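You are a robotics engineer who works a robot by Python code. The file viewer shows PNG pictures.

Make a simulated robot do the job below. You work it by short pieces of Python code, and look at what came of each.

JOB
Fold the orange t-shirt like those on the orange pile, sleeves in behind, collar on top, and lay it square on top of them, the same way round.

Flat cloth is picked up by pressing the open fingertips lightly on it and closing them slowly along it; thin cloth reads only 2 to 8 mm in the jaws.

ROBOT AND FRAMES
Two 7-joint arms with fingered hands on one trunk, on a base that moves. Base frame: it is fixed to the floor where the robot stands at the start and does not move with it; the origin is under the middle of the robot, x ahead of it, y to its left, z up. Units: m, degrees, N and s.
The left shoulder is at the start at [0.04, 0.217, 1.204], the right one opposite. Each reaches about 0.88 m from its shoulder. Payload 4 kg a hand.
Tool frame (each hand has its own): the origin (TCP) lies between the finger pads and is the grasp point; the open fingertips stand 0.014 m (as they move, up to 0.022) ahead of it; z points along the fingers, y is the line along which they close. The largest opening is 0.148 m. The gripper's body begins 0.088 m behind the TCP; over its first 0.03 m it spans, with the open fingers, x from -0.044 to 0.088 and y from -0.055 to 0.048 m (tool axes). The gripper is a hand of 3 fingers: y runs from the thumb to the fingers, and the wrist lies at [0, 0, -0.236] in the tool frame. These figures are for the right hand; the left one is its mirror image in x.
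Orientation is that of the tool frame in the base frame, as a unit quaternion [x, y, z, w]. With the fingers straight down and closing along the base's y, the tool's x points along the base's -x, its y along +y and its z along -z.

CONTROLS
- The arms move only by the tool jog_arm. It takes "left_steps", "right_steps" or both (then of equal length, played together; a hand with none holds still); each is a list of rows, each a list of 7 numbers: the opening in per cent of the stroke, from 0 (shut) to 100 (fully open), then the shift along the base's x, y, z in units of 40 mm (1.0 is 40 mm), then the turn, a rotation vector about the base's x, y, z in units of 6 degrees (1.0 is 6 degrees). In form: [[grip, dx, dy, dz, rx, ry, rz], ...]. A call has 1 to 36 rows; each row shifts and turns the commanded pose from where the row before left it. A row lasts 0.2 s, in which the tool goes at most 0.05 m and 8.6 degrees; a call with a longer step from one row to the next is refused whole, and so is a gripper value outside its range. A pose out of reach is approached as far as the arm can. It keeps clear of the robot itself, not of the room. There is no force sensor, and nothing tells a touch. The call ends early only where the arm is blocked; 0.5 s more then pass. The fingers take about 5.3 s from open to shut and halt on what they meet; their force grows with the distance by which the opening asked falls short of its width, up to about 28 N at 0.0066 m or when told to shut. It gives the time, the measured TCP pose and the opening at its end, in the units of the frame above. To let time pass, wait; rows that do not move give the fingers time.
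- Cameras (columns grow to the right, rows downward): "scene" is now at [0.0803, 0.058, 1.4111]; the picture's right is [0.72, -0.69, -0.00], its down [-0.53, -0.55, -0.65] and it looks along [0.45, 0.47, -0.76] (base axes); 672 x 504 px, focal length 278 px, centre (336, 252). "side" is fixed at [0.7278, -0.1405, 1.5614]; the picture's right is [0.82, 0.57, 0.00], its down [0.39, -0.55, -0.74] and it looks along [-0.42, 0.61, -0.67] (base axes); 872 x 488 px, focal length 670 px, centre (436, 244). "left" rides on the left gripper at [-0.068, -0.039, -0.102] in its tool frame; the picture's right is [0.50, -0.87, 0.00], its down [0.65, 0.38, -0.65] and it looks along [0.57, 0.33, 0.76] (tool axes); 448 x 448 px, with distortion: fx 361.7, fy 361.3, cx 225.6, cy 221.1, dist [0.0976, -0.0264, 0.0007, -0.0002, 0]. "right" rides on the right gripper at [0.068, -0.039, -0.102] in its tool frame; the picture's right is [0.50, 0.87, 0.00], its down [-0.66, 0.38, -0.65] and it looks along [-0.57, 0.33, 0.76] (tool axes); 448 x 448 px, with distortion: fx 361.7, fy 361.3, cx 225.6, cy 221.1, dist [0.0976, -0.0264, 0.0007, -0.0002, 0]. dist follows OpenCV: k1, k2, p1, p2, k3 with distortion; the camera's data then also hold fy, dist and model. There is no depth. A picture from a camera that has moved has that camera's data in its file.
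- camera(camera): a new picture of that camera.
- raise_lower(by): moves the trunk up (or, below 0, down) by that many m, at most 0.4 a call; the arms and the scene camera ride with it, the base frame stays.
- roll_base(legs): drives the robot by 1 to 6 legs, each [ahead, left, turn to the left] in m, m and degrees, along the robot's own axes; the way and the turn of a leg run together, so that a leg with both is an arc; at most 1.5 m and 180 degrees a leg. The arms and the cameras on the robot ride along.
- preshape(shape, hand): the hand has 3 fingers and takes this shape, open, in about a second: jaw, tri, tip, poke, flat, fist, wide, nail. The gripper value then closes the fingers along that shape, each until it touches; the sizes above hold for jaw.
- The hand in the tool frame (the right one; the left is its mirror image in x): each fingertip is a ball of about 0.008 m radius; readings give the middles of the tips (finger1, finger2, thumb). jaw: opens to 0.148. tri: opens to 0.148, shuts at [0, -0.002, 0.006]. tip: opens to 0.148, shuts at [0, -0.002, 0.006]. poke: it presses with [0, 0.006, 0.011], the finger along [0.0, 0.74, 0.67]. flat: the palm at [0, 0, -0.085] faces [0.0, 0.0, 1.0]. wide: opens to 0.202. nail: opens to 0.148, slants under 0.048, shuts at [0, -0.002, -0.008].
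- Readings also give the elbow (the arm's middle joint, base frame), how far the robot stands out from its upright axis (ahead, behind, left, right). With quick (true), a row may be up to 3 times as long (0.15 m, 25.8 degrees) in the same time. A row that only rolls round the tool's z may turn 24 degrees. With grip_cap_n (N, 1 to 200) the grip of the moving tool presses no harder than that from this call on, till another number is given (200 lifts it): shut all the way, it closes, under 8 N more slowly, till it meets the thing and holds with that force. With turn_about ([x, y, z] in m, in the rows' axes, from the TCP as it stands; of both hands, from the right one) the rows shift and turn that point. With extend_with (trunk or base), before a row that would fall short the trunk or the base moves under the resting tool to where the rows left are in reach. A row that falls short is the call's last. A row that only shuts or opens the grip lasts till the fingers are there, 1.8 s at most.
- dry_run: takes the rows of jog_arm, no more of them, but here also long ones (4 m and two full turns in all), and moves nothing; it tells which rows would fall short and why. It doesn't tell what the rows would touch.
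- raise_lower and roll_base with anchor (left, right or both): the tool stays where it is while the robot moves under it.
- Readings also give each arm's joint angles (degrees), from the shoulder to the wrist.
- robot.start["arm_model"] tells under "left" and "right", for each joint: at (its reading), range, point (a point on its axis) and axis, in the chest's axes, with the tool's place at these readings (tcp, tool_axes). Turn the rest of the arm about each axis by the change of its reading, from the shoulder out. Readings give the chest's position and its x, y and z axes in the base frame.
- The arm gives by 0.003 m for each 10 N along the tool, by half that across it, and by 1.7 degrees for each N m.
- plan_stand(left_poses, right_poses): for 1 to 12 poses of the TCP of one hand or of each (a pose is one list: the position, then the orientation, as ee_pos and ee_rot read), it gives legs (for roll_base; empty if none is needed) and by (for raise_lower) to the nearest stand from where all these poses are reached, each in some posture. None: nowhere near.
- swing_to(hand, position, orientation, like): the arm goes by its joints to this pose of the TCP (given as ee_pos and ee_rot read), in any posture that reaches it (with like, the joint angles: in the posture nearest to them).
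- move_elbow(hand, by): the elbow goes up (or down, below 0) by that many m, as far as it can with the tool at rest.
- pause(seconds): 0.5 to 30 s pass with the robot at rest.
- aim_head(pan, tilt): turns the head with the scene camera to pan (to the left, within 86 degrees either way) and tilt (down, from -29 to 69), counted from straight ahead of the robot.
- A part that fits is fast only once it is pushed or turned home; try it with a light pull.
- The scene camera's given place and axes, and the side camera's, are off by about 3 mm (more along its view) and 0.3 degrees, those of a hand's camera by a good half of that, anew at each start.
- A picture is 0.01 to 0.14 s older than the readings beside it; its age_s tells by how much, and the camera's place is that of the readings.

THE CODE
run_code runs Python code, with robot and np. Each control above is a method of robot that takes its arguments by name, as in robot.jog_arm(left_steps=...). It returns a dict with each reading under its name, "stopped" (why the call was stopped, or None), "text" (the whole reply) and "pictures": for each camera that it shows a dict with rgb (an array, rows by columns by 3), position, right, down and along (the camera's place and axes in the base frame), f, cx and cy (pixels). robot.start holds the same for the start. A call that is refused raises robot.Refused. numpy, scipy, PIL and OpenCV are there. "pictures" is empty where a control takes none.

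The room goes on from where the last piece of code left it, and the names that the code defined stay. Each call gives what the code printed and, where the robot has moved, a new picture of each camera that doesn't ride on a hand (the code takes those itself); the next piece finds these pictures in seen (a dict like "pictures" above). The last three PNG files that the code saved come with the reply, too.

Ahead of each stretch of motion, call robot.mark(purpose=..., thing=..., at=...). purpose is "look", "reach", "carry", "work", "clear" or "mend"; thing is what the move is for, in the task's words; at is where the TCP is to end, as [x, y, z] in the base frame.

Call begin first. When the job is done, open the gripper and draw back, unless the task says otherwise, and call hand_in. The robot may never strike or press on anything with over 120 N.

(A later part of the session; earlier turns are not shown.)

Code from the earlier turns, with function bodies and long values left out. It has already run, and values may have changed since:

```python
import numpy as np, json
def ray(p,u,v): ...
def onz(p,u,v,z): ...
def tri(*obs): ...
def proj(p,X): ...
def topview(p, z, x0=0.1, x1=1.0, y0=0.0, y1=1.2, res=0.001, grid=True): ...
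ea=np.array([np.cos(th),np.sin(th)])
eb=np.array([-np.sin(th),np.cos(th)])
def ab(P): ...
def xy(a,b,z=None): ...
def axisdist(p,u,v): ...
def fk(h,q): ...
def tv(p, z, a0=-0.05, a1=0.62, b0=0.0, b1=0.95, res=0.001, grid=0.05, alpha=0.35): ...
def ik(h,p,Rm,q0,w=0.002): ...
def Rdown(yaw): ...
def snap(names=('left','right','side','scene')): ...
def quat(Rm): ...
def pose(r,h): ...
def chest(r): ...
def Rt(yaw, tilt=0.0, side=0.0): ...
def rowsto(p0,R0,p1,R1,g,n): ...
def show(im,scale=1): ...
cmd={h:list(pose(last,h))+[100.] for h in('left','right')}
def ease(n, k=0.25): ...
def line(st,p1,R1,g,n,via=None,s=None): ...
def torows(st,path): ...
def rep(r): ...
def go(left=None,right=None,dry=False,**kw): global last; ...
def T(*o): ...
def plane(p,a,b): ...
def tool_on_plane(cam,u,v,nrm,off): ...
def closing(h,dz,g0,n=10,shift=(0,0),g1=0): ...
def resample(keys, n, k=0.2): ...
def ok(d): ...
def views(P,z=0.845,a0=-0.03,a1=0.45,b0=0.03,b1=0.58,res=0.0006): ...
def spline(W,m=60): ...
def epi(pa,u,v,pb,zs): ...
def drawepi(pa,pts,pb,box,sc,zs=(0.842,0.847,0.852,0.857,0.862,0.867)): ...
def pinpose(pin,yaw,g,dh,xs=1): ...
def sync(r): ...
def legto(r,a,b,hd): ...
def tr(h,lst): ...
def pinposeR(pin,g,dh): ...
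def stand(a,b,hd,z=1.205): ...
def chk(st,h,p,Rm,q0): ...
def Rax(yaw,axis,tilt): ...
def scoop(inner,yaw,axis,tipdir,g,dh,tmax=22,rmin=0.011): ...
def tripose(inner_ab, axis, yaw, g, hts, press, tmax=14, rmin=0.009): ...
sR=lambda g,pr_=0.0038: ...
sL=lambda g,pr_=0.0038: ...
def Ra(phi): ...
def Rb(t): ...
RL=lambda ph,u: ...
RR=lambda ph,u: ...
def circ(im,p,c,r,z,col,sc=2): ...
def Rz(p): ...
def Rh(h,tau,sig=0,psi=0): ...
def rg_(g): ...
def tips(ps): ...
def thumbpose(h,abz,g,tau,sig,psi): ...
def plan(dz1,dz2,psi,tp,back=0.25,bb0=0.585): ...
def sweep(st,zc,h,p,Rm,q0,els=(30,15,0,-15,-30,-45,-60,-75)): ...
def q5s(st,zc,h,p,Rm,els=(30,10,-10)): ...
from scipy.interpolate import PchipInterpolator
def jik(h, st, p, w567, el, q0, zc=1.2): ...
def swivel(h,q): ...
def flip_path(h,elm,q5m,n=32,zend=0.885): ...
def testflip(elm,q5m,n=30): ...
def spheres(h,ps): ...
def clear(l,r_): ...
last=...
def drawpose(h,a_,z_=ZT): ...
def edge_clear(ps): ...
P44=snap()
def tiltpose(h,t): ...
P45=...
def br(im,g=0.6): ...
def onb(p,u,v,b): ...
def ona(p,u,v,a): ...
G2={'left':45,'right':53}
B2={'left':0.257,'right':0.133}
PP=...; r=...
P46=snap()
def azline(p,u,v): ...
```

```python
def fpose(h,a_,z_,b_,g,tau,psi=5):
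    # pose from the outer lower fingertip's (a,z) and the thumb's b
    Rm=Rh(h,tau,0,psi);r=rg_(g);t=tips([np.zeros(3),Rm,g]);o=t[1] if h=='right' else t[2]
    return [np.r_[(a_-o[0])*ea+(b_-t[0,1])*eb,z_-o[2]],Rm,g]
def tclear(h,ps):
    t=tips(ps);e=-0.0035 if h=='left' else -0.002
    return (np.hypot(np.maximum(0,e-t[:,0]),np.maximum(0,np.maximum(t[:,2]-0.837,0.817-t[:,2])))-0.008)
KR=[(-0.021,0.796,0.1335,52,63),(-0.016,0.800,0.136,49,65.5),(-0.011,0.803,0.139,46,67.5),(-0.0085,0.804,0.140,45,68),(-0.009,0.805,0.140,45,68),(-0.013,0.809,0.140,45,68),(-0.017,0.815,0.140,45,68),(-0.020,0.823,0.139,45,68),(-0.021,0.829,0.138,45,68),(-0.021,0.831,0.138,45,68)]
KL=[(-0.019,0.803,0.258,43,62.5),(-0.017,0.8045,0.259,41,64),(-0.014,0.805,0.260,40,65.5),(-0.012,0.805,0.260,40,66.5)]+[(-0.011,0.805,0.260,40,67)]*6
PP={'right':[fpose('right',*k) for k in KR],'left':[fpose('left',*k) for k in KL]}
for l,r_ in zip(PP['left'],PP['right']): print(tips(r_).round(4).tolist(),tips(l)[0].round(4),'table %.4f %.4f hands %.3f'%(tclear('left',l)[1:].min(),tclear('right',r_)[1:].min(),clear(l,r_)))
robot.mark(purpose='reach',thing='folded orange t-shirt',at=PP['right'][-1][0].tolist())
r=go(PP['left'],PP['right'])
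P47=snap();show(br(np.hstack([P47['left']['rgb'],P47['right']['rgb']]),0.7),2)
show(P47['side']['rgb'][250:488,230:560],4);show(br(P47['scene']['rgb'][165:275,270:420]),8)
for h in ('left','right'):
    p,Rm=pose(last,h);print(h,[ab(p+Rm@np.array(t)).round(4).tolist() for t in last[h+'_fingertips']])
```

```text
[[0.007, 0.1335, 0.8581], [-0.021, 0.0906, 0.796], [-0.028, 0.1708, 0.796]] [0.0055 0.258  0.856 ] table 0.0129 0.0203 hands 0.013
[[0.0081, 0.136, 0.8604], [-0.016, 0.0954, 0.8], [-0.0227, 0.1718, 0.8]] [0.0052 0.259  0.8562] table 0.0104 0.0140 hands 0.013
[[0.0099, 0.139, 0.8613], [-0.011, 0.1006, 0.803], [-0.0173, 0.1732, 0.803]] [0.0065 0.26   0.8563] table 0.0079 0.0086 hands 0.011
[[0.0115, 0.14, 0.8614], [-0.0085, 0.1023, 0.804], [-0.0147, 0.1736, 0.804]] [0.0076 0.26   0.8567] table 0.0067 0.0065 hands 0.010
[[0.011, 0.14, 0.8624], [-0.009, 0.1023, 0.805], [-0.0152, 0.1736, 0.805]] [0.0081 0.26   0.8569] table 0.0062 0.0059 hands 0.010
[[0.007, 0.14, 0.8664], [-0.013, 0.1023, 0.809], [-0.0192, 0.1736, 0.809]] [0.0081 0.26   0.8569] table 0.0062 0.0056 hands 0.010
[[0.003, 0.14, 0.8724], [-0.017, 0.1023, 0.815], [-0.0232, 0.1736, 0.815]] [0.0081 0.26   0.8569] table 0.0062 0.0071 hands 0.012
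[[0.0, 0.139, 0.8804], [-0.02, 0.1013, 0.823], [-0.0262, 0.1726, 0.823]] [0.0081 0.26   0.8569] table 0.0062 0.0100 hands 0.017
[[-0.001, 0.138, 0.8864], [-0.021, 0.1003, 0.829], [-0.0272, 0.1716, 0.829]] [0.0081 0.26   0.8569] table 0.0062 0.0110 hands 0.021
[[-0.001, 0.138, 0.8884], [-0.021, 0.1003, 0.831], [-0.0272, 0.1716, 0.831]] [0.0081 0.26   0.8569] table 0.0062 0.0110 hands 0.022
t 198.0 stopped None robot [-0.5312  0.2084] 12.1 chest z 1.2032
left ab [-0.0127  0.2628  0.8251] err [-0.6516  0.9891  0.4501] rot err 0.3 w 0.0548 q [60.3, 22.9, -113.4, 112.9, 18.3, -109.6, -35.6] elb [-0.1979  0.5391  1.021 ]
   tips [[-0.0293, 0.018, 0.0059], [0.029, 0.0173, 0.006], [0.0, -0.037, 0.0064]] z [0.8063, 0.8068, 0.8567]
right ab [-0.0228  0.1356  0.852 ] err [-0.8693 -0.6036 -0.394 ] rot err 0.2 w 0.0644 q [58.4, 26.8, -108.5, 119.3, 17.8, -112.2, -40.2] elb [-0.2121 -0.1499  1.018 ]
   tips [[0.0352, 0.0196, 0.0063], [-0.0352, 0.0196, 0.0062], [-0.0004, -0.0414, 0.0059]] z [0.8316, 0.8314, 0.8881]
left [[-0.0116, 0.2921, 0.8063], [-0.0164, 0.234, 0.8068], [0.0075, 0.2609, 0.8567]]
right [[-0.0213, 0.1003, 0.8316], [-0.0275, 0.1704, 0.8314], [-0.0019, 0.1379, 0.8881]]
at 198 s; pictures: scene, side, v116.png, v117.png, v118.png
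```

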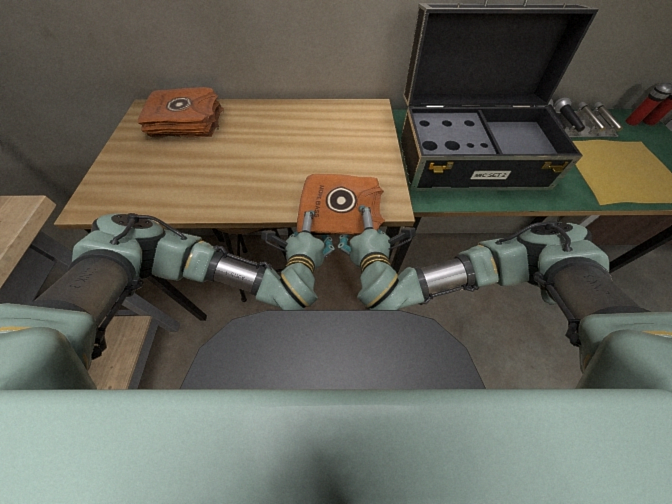

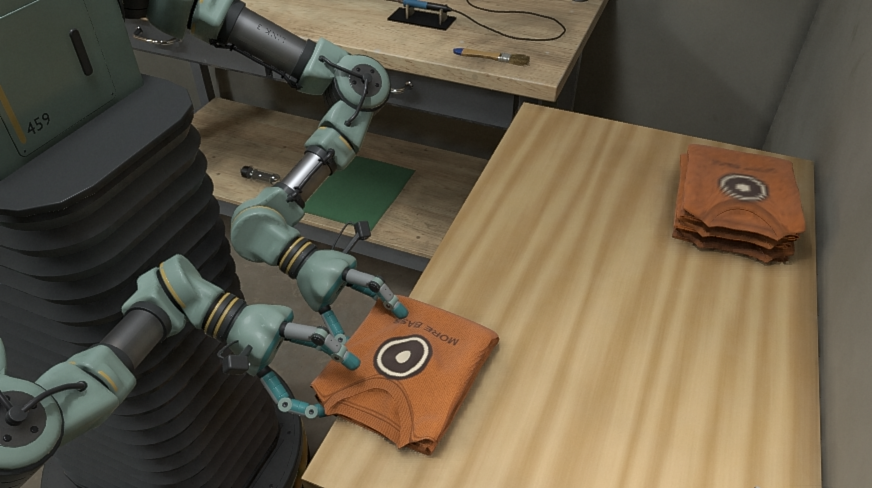

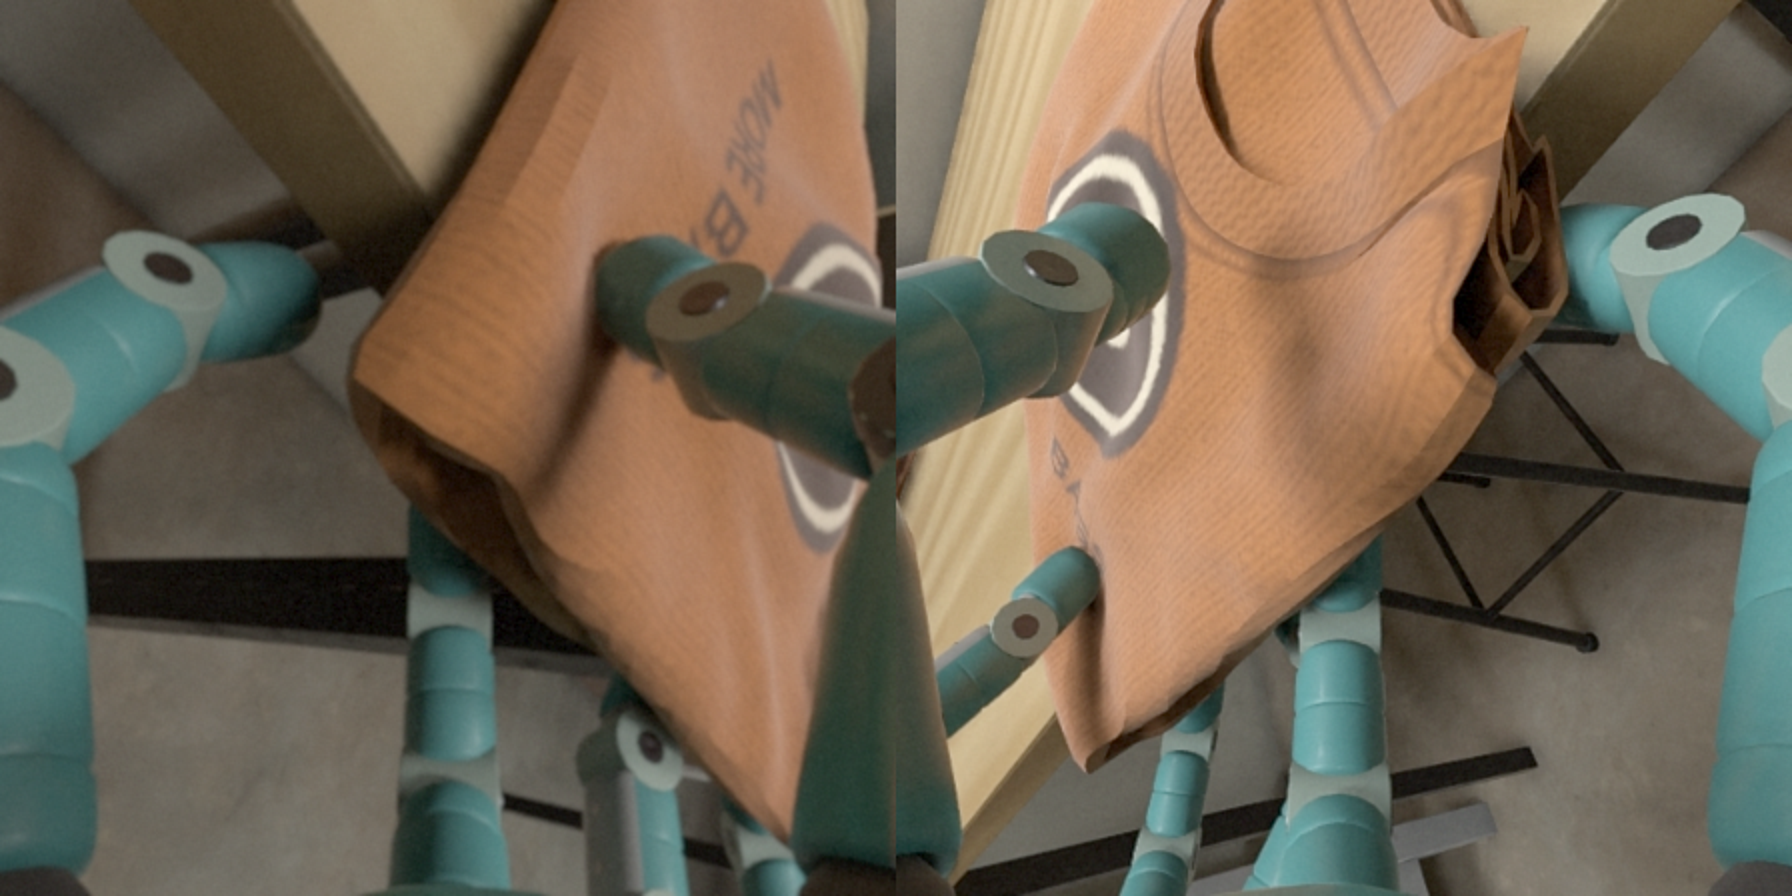

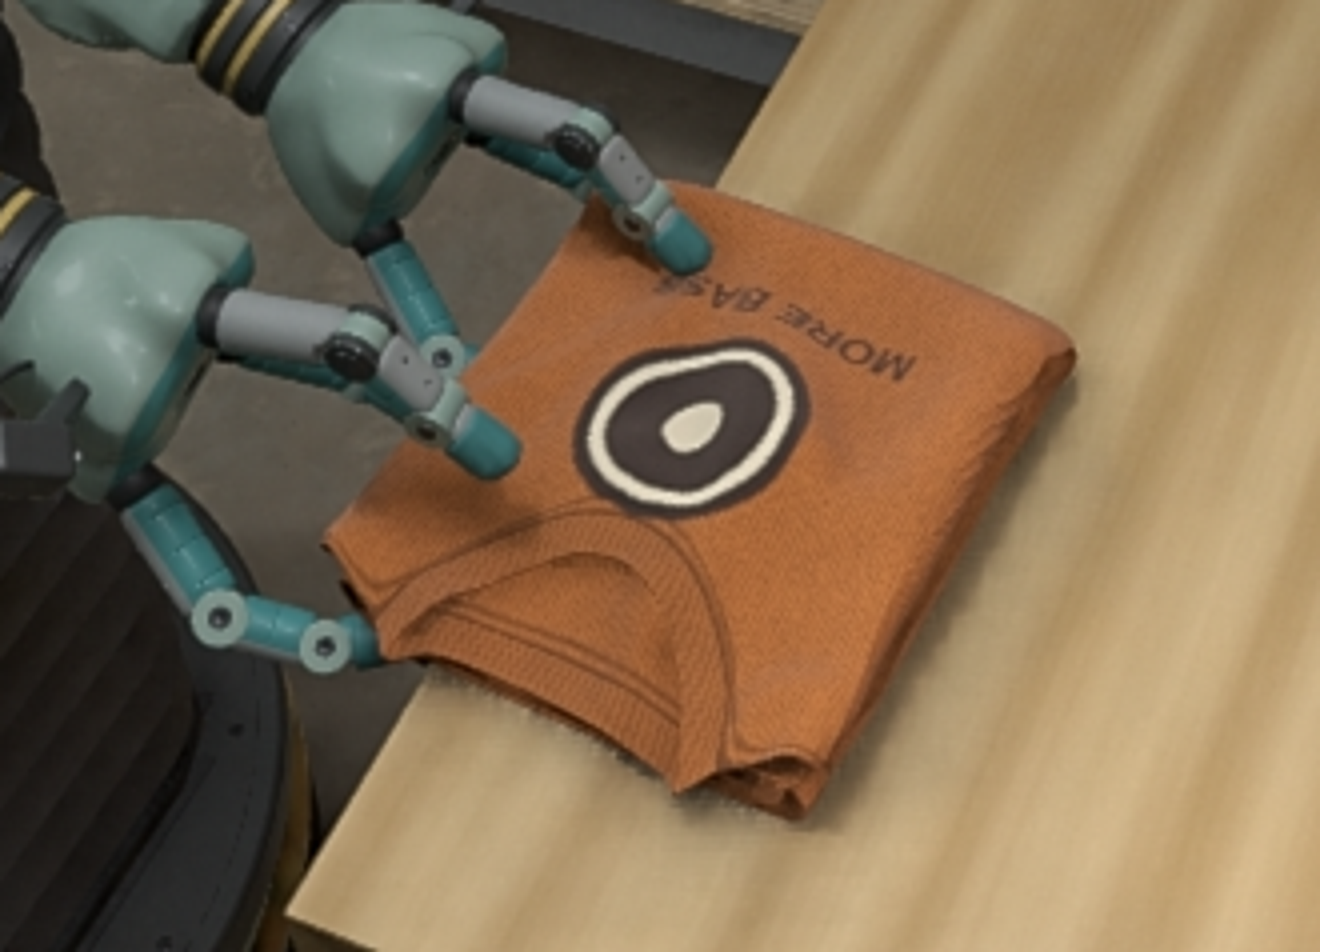

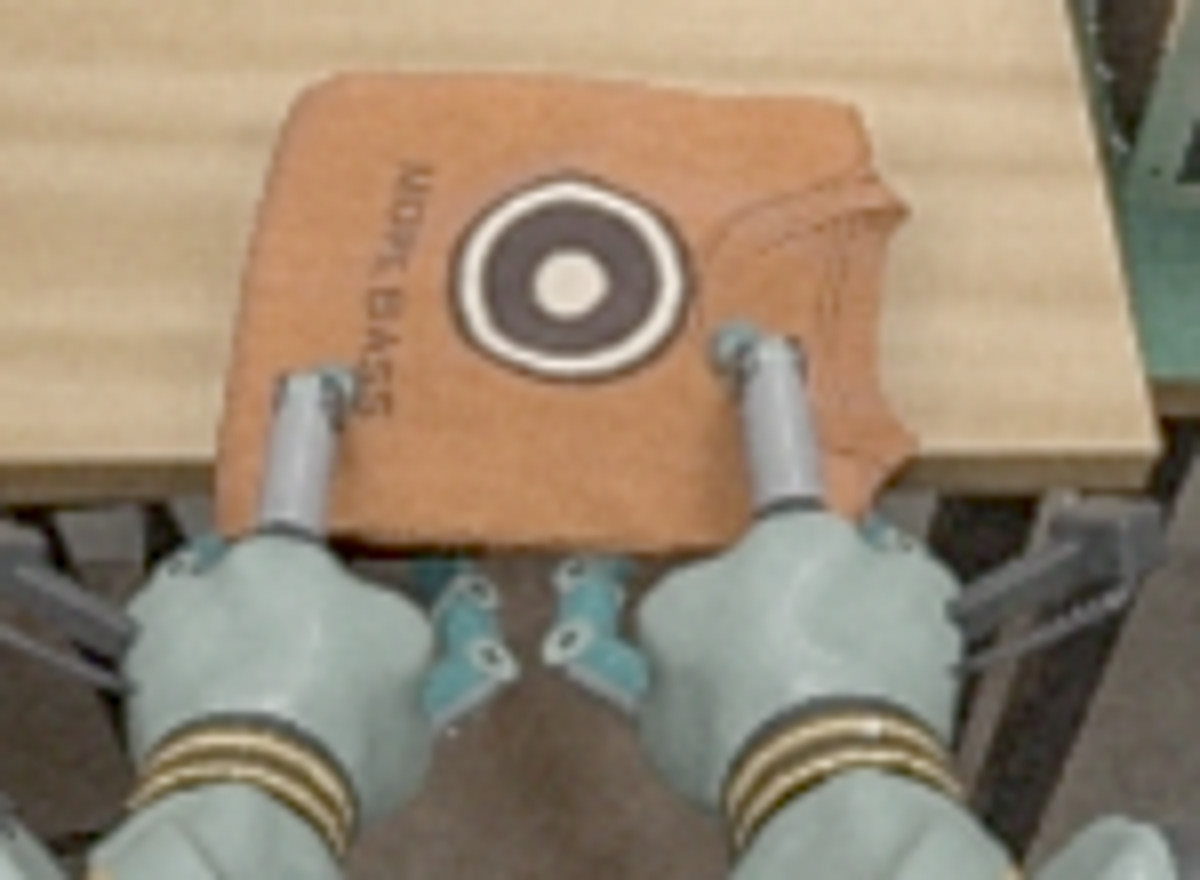

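```python
def cl_(h,a_,z_,b_,g,tau=68):
    ps=fpose(h,a_,z_,b_,max(g,12),tau);ps[2]=g;return ps
N=18
gR=np.maximum(0,45-3.4*np.arange(1,N+1));gL=np.r_[[40]*4,np.maximum(0,40-3.4*np.arange(1,N-3))]
PR=[cl_('right',np.interp(g,[12,30,45],[-0.0155,-0.020,-0.021]),np.interp(g,[12,45],[0.835,0.831]),np.interp(g,[12,45],[0.133,0.138]),float(g)) for g in gR]
PL=[fpose('left',*k) for k in ((-0.014,0.809,0.260,40,67.5),(-0.018,0.815,0.2595,40,68),(-0.0205,0.822,0.258,40,68),(-0.021,0.828,0.257,40,68))]
PL+=[cl_('left',np.interp(g,[12,30,40],[-0.0168,-0.0205,-0.021]),np.interp(g,[12,36,40],[0.835,0.831,0.829]),np.interp(g,[12,40],[0.262,0.257]),float(g)) for g in gL[4:]]
print([('%.4f %.4f %.3f'%(tclear('left',l)[1:].min(),tclear('right',r_)[1:].min(),clear(l,r_))) for l,r_ in zip(PL,PR)])
robot.mark(purpose='reach',thing='folded orange t-shirt',at=PR[-1][0].tolist())
r=go(PL[:17],PR[:17],grip_cap_n=12)
P48=snap();show(br(np.hstack([P48['left']['rgb'],P48['right']['rgb']]),0.7),2)
show(P48['side']['rgb'][250:488,230:560],4);show(br(P48['scene']['rgb'][165:275,270:420]),8)
for h in ('left','right'):
    p,Rm=pose(last,h);print(h,[ab(p+Rm@np.array(t)).round(4).tolist() for t in last[h+'_fingertips']])
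```

```text
['0.0052 0.0108 0.020', '0.0066 0.0105 0.018', '0.0090 0.0103 0.015', '0.0095 0.0101 0.014', '0.0093 0.0095 0.017', '0.0092 0.0087 0.020', '0.0090 0.0078 0.023', '0.0083 0.0069 0.025', '0.0076 0.0061 0.028', '0.0069 0.0054 0.031', '0.0062 0.0051 0.033', '0.0055 0.0049 0.035', '0.0051 0.0047 0.037', '0.0048 0.0047 0.038', '0.0046 0.0047 0.039', '0.0045 0.0047 0.039', '0.0045 0.0047 0.039', '0.0045 0.0047 0.039']
t 202.3 stopped None robot [-0.5312  0.2084] 12.1 chest z 1.203
left ab [-0.021   0.2632  0.8458] err [-0.4953  0.2061  0.7269] rot err 0.4 w 0.0192 q [60.6, 23.7, -112.3, 117.0, 19.8, -114.0, -35.1] elb [-0.1978  0.5442  1.024 ]
   tips [[-0.008, 0.0056, 0.0027], [0.0088, 0.006, 0.0035], [0.0006, -0.0149, 0.004]] z [0.8396, 0.839, 0.8582]
right ab [-0.0204  0.1316  0.8445] err [-1.2606 -0.4088 -0.5731] rot err 0.2 w 0.02 q [58.4, 27.1, -109.5, 118.0, 16.3, -110.3, -39.9] elb [-0.2136 -0.1517  1.018 ]
   tips [[0.0076, 0.0059, 0.0027], [-0.0086, 0.0058, 0.0019], [0.0004, -0.0162, 0.0047]] z [0.838, 0.8384, 0.8578]
left [[-0.0198, 0.2711, 0.8396], [-0.0207, 0.2544, 0.839], [-0.0118, 0.2619, 0.8582]]
right [[-0.0195, 0.124, 0.838], [-0.0216, 0.1401, 0.8384], [-0.01, 0.1321, 0.8578]]
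at 203 s; pictures: scene, side, v119.png, v120.png, v121.png
```

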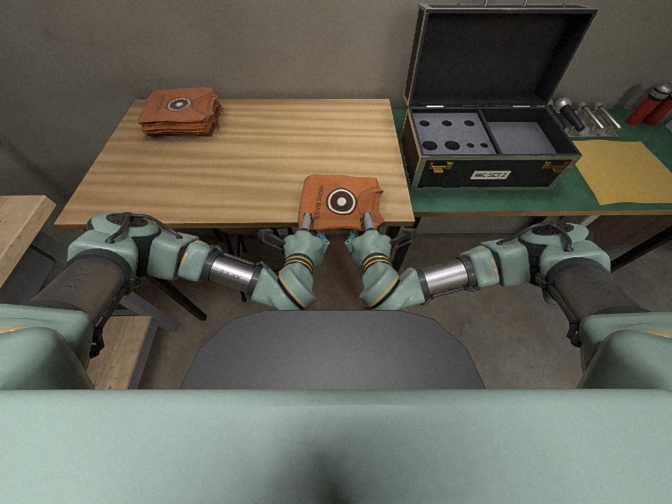

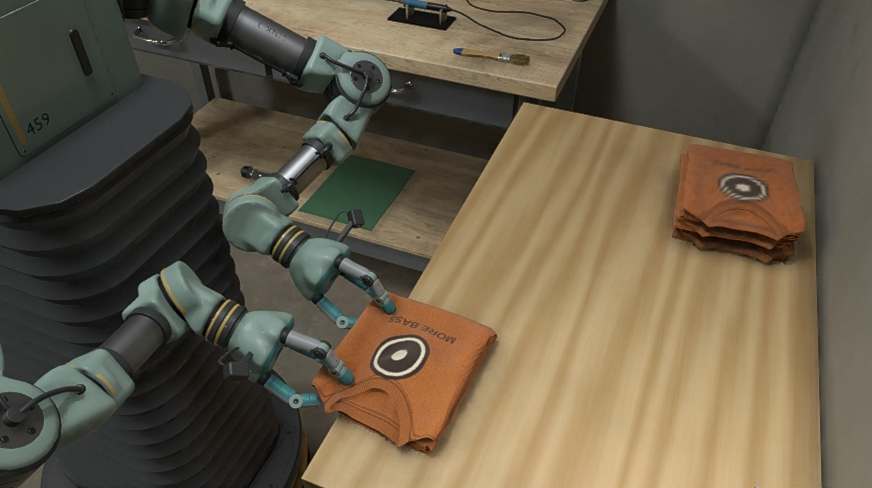

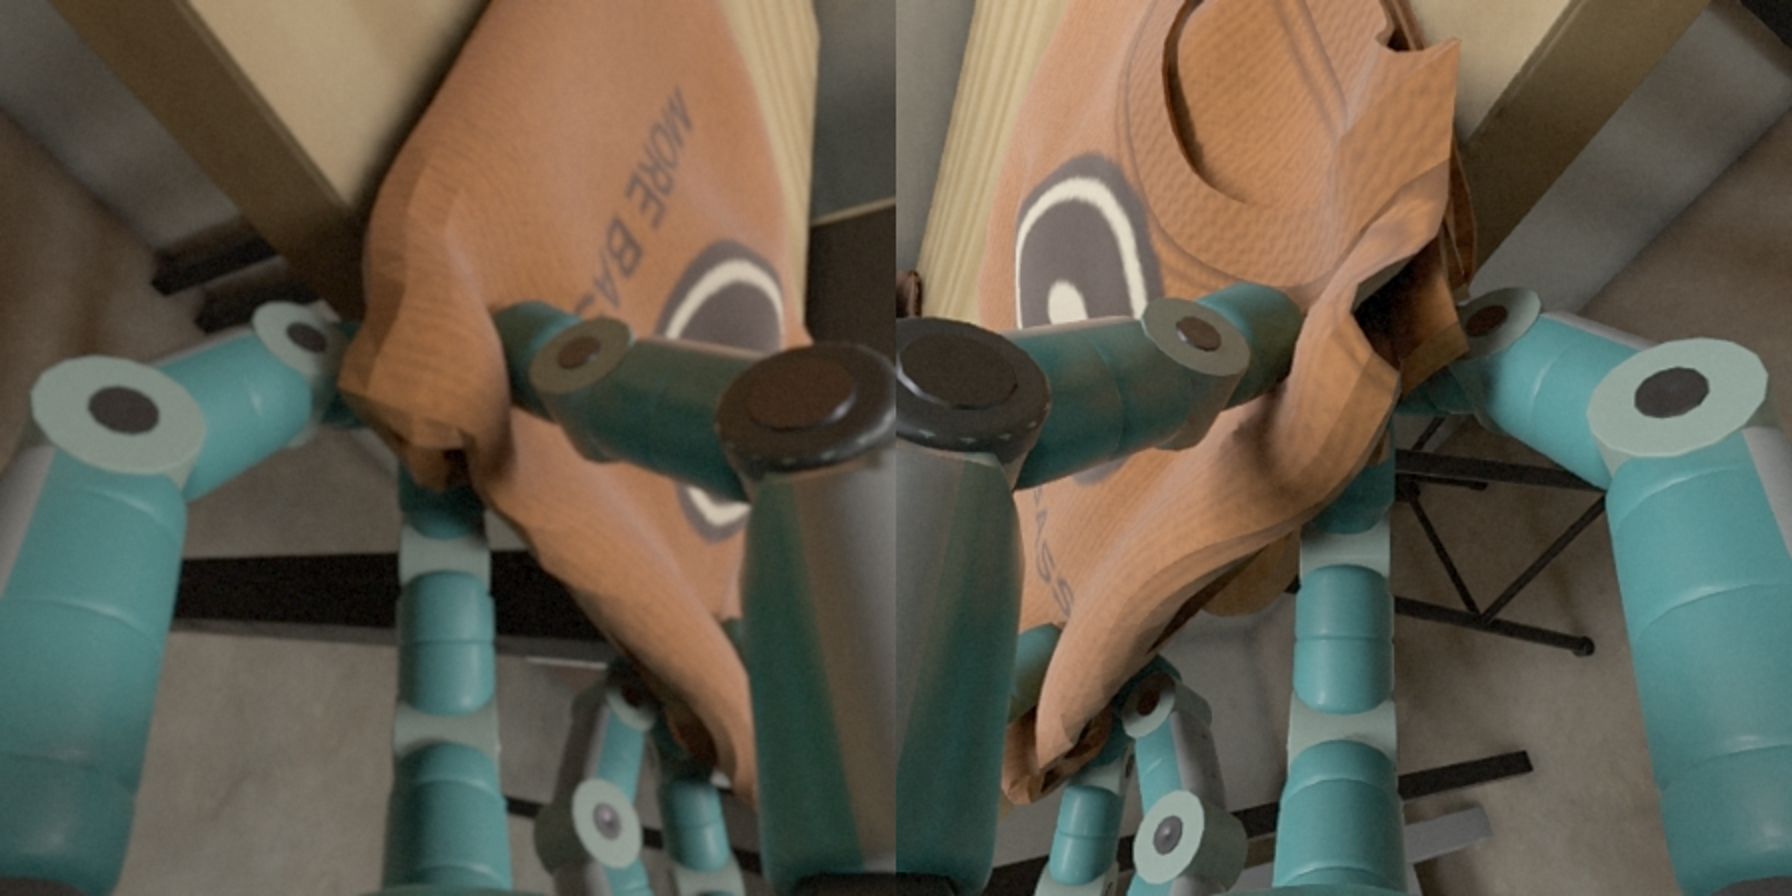

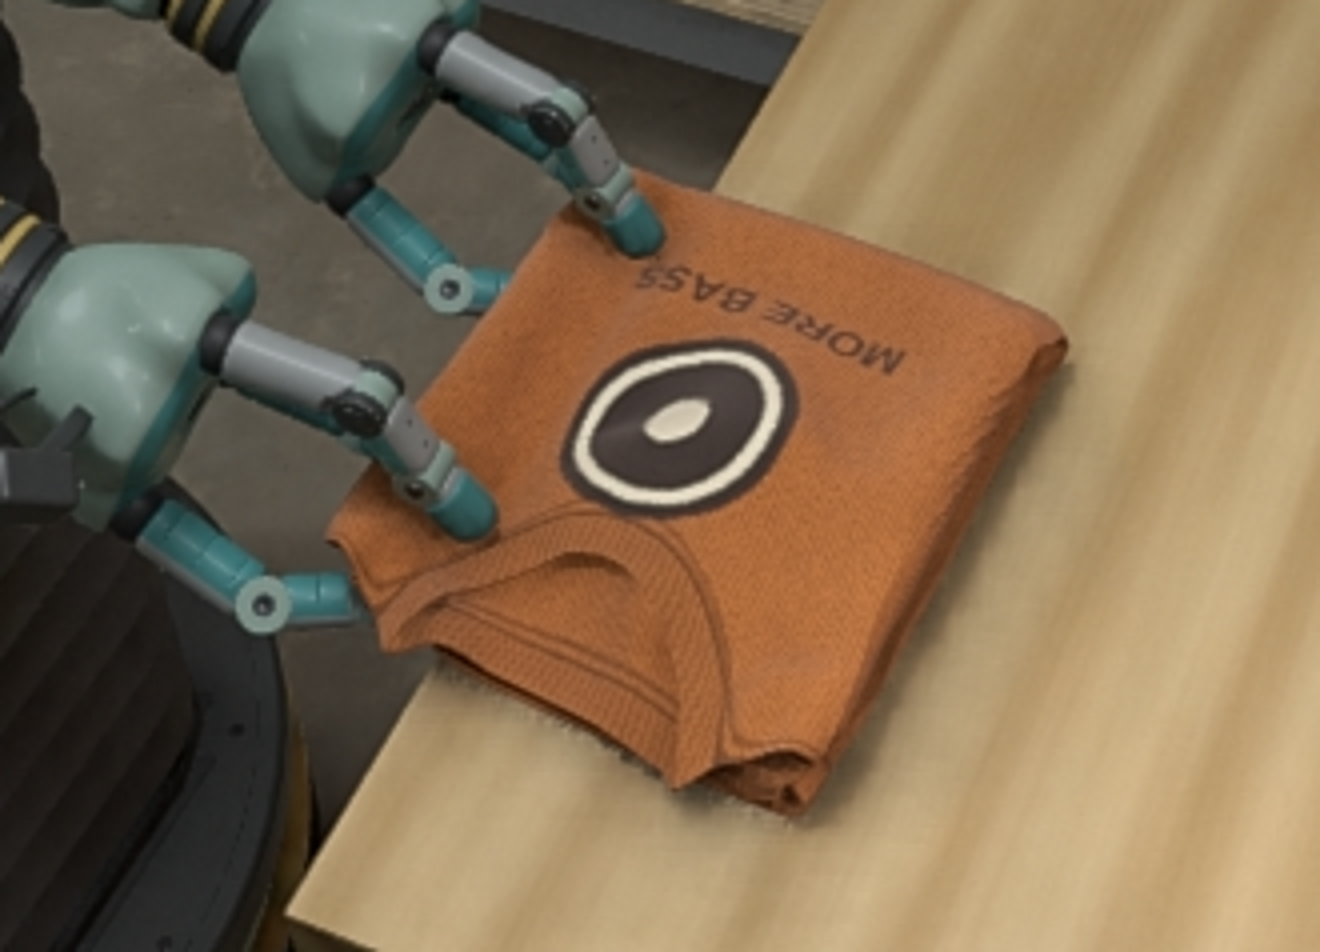

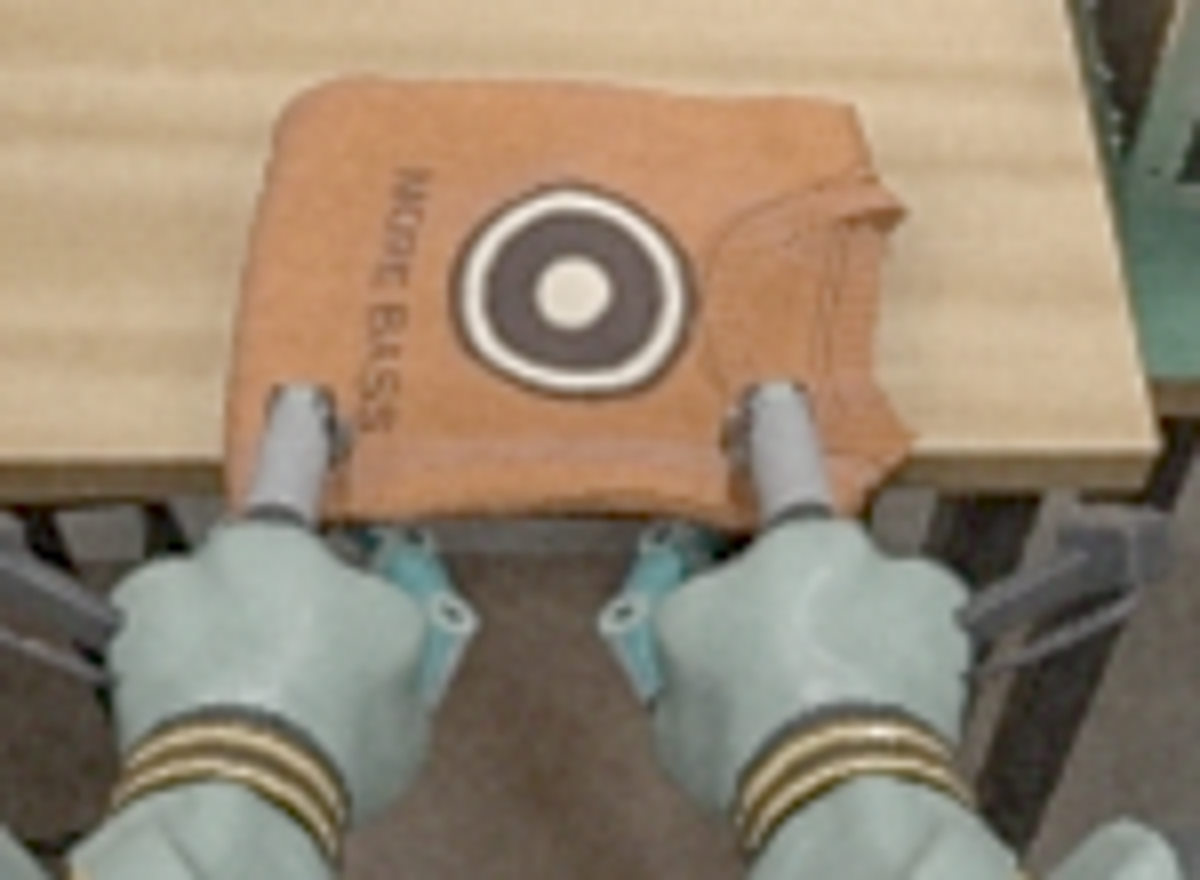

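```python
show(np.hstack([tv(P48['side'],0.857,-0.08,0.2,0.03,0.35,res=0.0004,grid=0.02),tv(P48['scene'],0.857,-0.08,0.2,0.03,0.35,res=0.0004,grid=0.02)]))
show(np.hstack([tv(P48['side'],0.898,0.28,0.56,0.53,0.85,res=0.0004,grid=0.02),tv(P48['scene'],0.898,0.28,0.56,0.53,0.85,res=0.0004,grid=0.02)]))
show(P48['side']['rgb'][125:285,650:830],8)
print('logo',T((P48['side'],230+677/4,250+420/4),(P48['scene'],270+574/8,165+292/8)))
```

```text
logo (array([0.0394, 0.1879, 0.8668]), [0.0026, 0.0026])
at 203 s; pictures: v122.png, v123.png, v124.png
```

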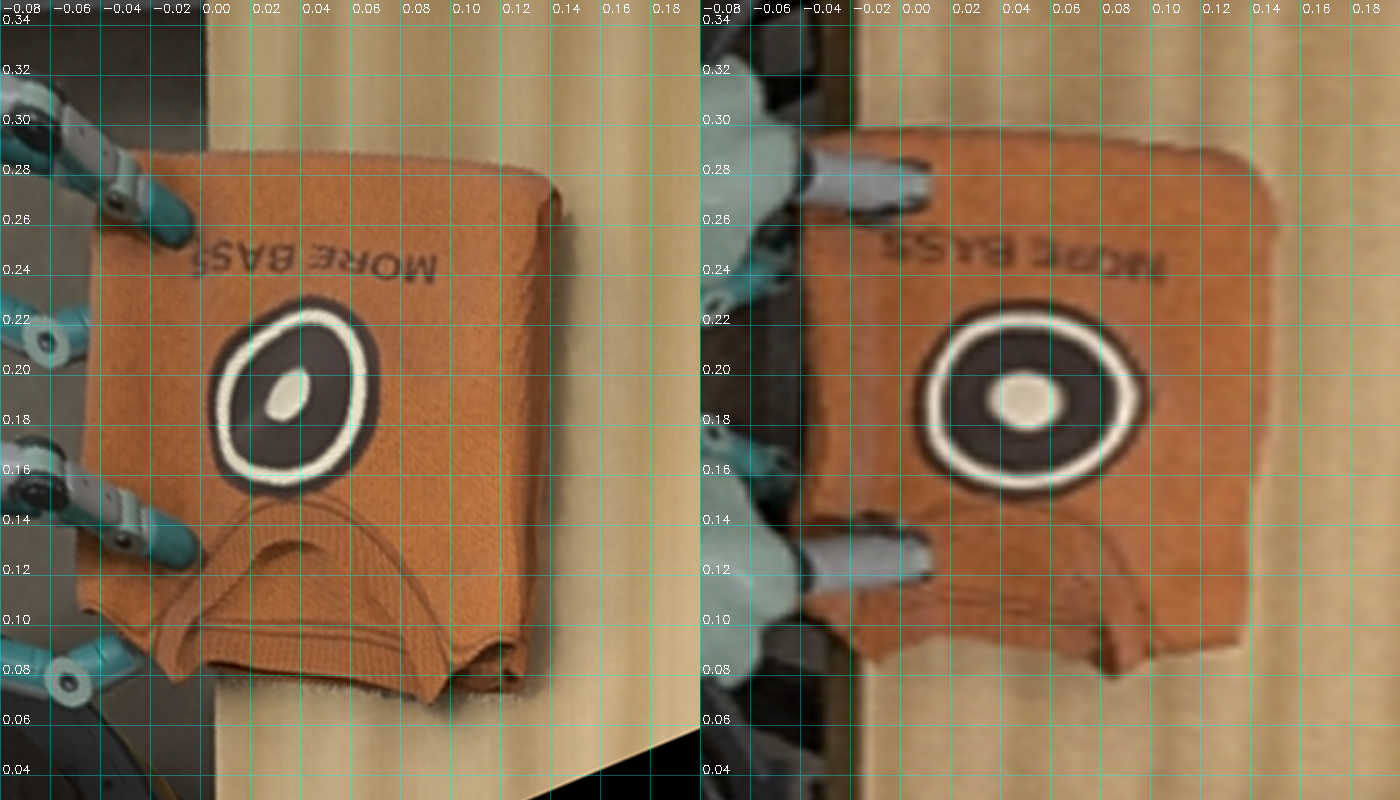

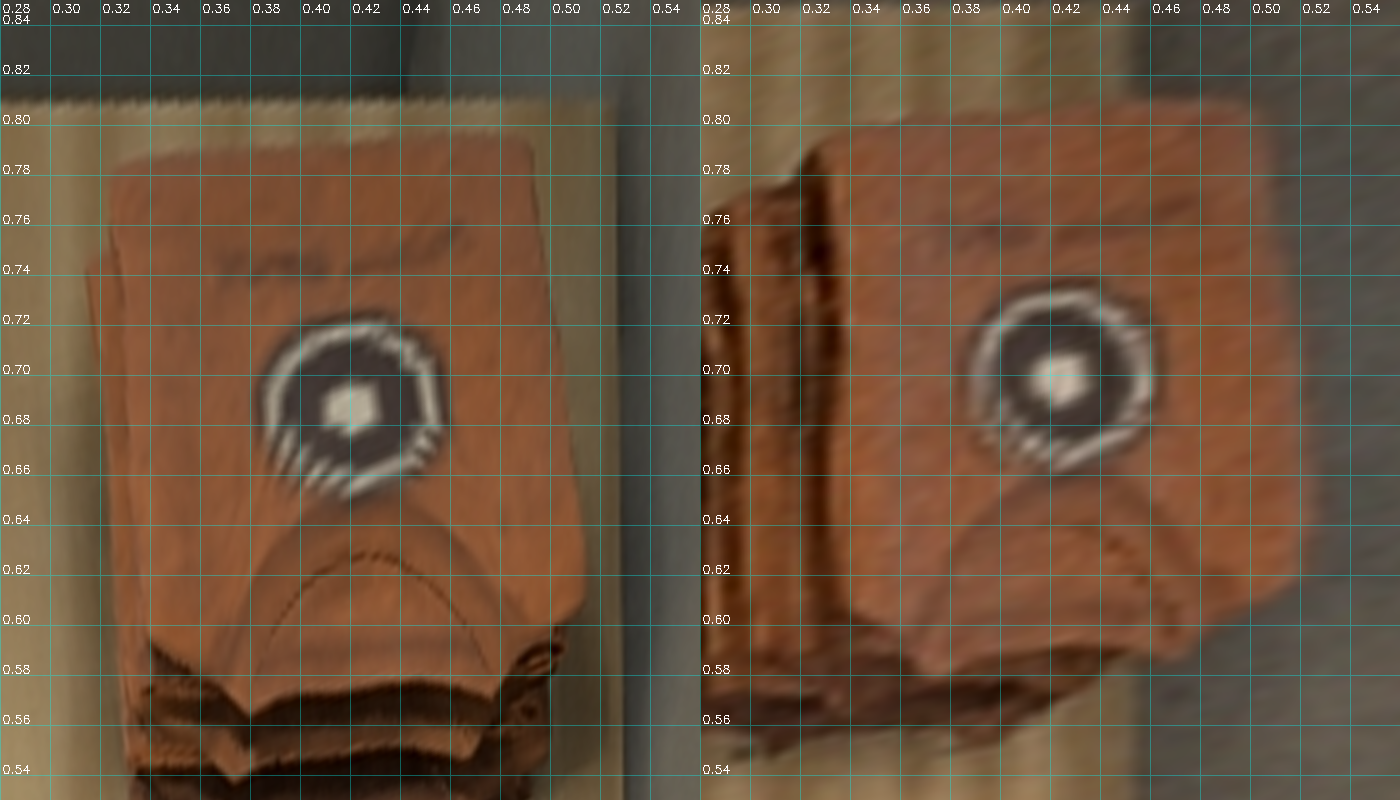

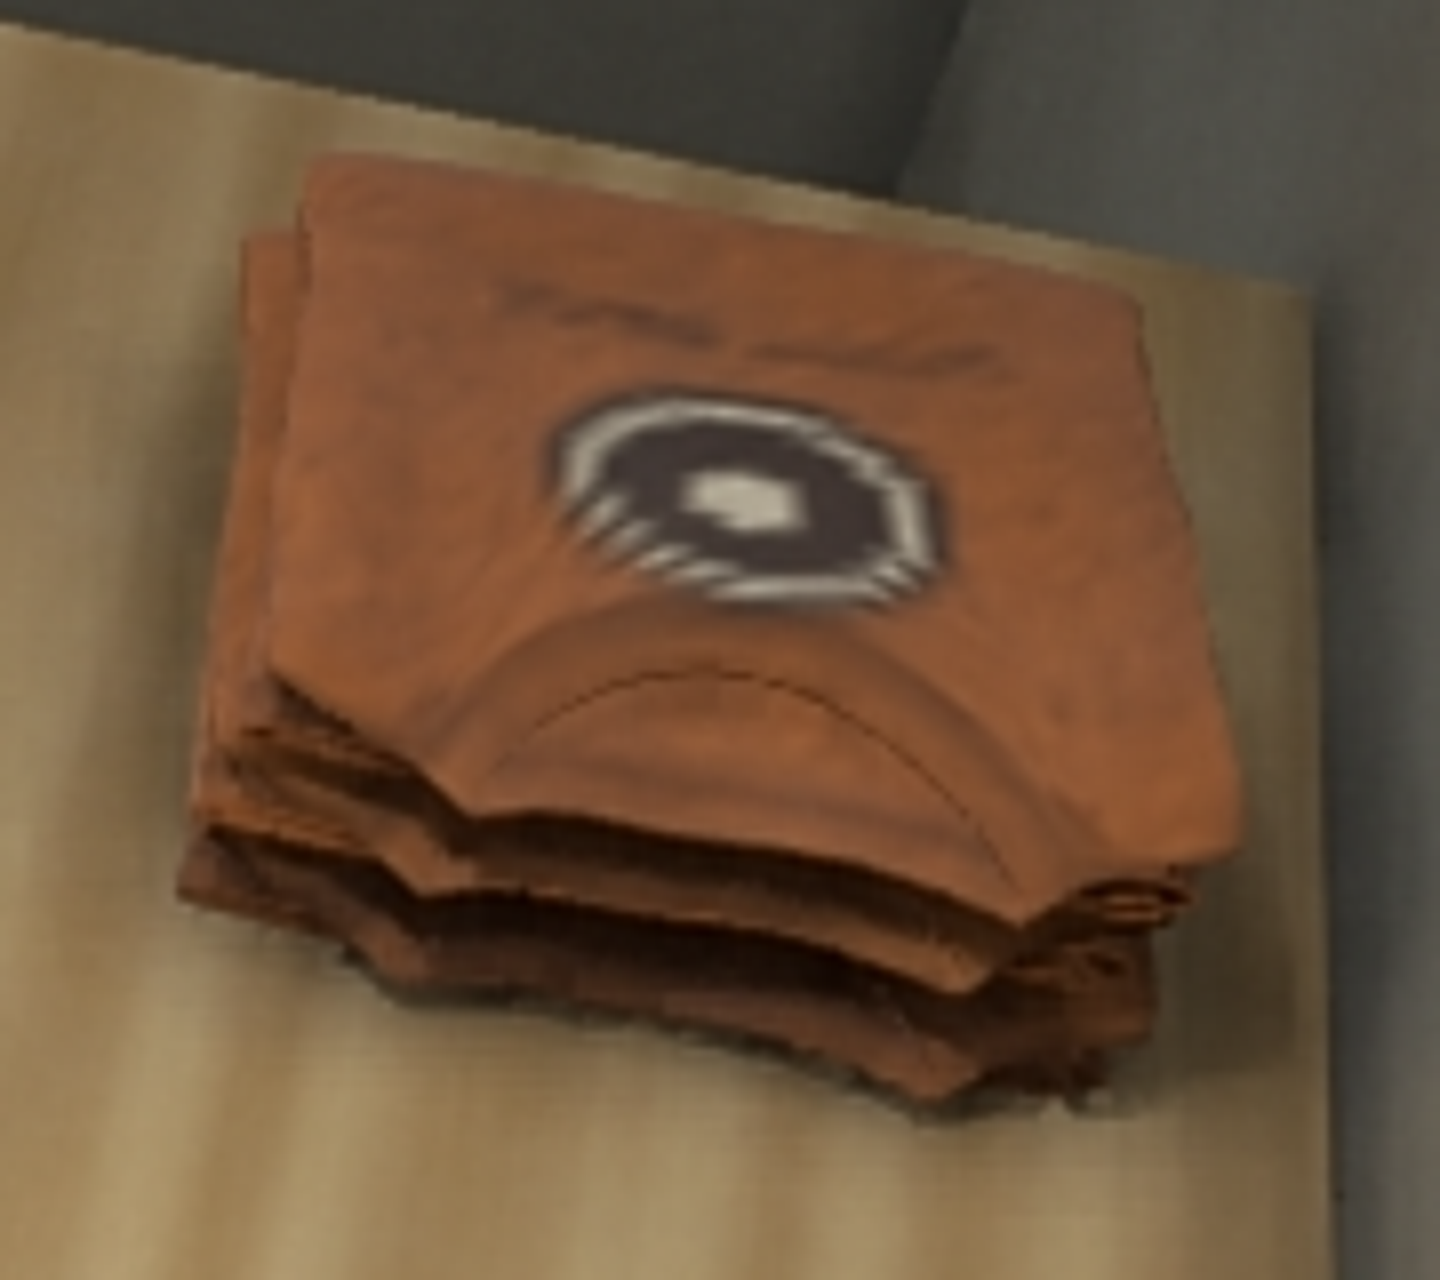

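```python
HD={h:ab(cmd[h][0])[:2] for h in cmd};M0=(HD['left']+HD['right'])/2;OFF={h:HD[h]-M0 for h in HD};print(M0,OFF)
def both(a_,b_,z_,tau,rot=0.,g=0,psi=5):
    c,s=np.cos(np.radians(rot)),np.sin(np.radians(rot));out={}
    for h in ('left','right'):
        o=OFF[h];out[h]=[xy(a_+c*o[0]-s*o[1],b_+s*o[0]+c*o[1],z_),Rz(rot)@Rh(h,tau,0,psi),g]
    return out
def path2(W,n,k=0.25):
    W=np.array(W,float);d=np.linalg.norm(np.diff(W[:,:3],axis=0),axis=1);s=np.r_[0,np.cumsum(d)]
    K=PchipInterpolator(s,W,axis=0)(np.minimum(ease(n,k),1)*s[-1]);B_=[both(*k_) for k_ in K]
    return [b['left'] for b in B_],[b['right'] for b in B_]
z0=float(cmd['right'][0][2])
PL,PR=path2([(M0[0],M0[1],z0,68),(-0.013,M0[1],0.885,67),(0.008,M0[1]+0.002,0.935,63),(0.042,M0[1]+0.007,0.985,59),(0.09,M0[1]+0.018,1.045,56),(0.15,0.232,1.095,55)],18,0.3)
d=go(PL,PR,dry=True)
if ok(d):
    robot.mark(purpose='carry',thing='folded orange t-shirt',at=xy(0.3576,0.622,0.922).tolist())
    r=go(PL,PR)
    P49=snap();show(br(np.hstack([P49['left']['rgb'],P49['right']['rgb']]),0.7),2)
    show(P49['side']['rgb'],2);show(br(P49['scene']['rgb'][40:260,200:480]),5)
```

```text
[-0.0198  0.1975] {'left': array([-0.0006,  0.0655]), 'right': array([ 0.0006, -0.0655])}
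left_steps 18 max step 0.022327770500114294 1.8591151969962674
right_steps 18 max step 0.022327770500114256 1.8591151969962683
every row is in reach
left fingertips at the last pose, as now bent (base frame): [[0.455, 0.423, 1.089], [0.458, 0.406, 1.088], [0.469, 0.417, 1.104]]
right fingertips at the last pose, as now bent (base frame): [[0.489, 0.278, 1.088], [0.483, 0.293, 1.088], [0.5, 0.29, 1.105]]
t 210.6 stopped None robot [-0.5312  0.2084] 12.1 chest z 1.2034
left ab [0.1498 0.2988 1.0953] err [0.409  1.2761 0.3   ] rot err 0.2 w 0.0192 q [93.9, 28.8, -90.3, 101.6, 65.5, -86.2, -78.6] elb [-0.1598  0.5727  1.227 ]
   tips [[-0.008, 0.0056, 0.0027], [0.0088, 0.006, 0.0035], [0.0006, -0.0149, 0.004]] z [1.0892, 1.0884, 1.1053]
right ab [0.1508 0.167  1.0941] err [ 0.132   0.5539 -0.9   ] rot err 0.3 w 0.0196 q [91.5, 20.7, -87.0, 97.1, 65.7, -91.7, -76.4] elb [-0.1434 -0.1118  1.215 ]
   tips [[0.0076, 0.0059, 0.0027], [-0.0086, 0.0058, 0.0019], [-0.0002, -0.0157, 0.0036]] z [1.0877, 1.0882, 1.1049]
at 211 s; pictures: scene, side, v125.png, v126.png, v127.png
```

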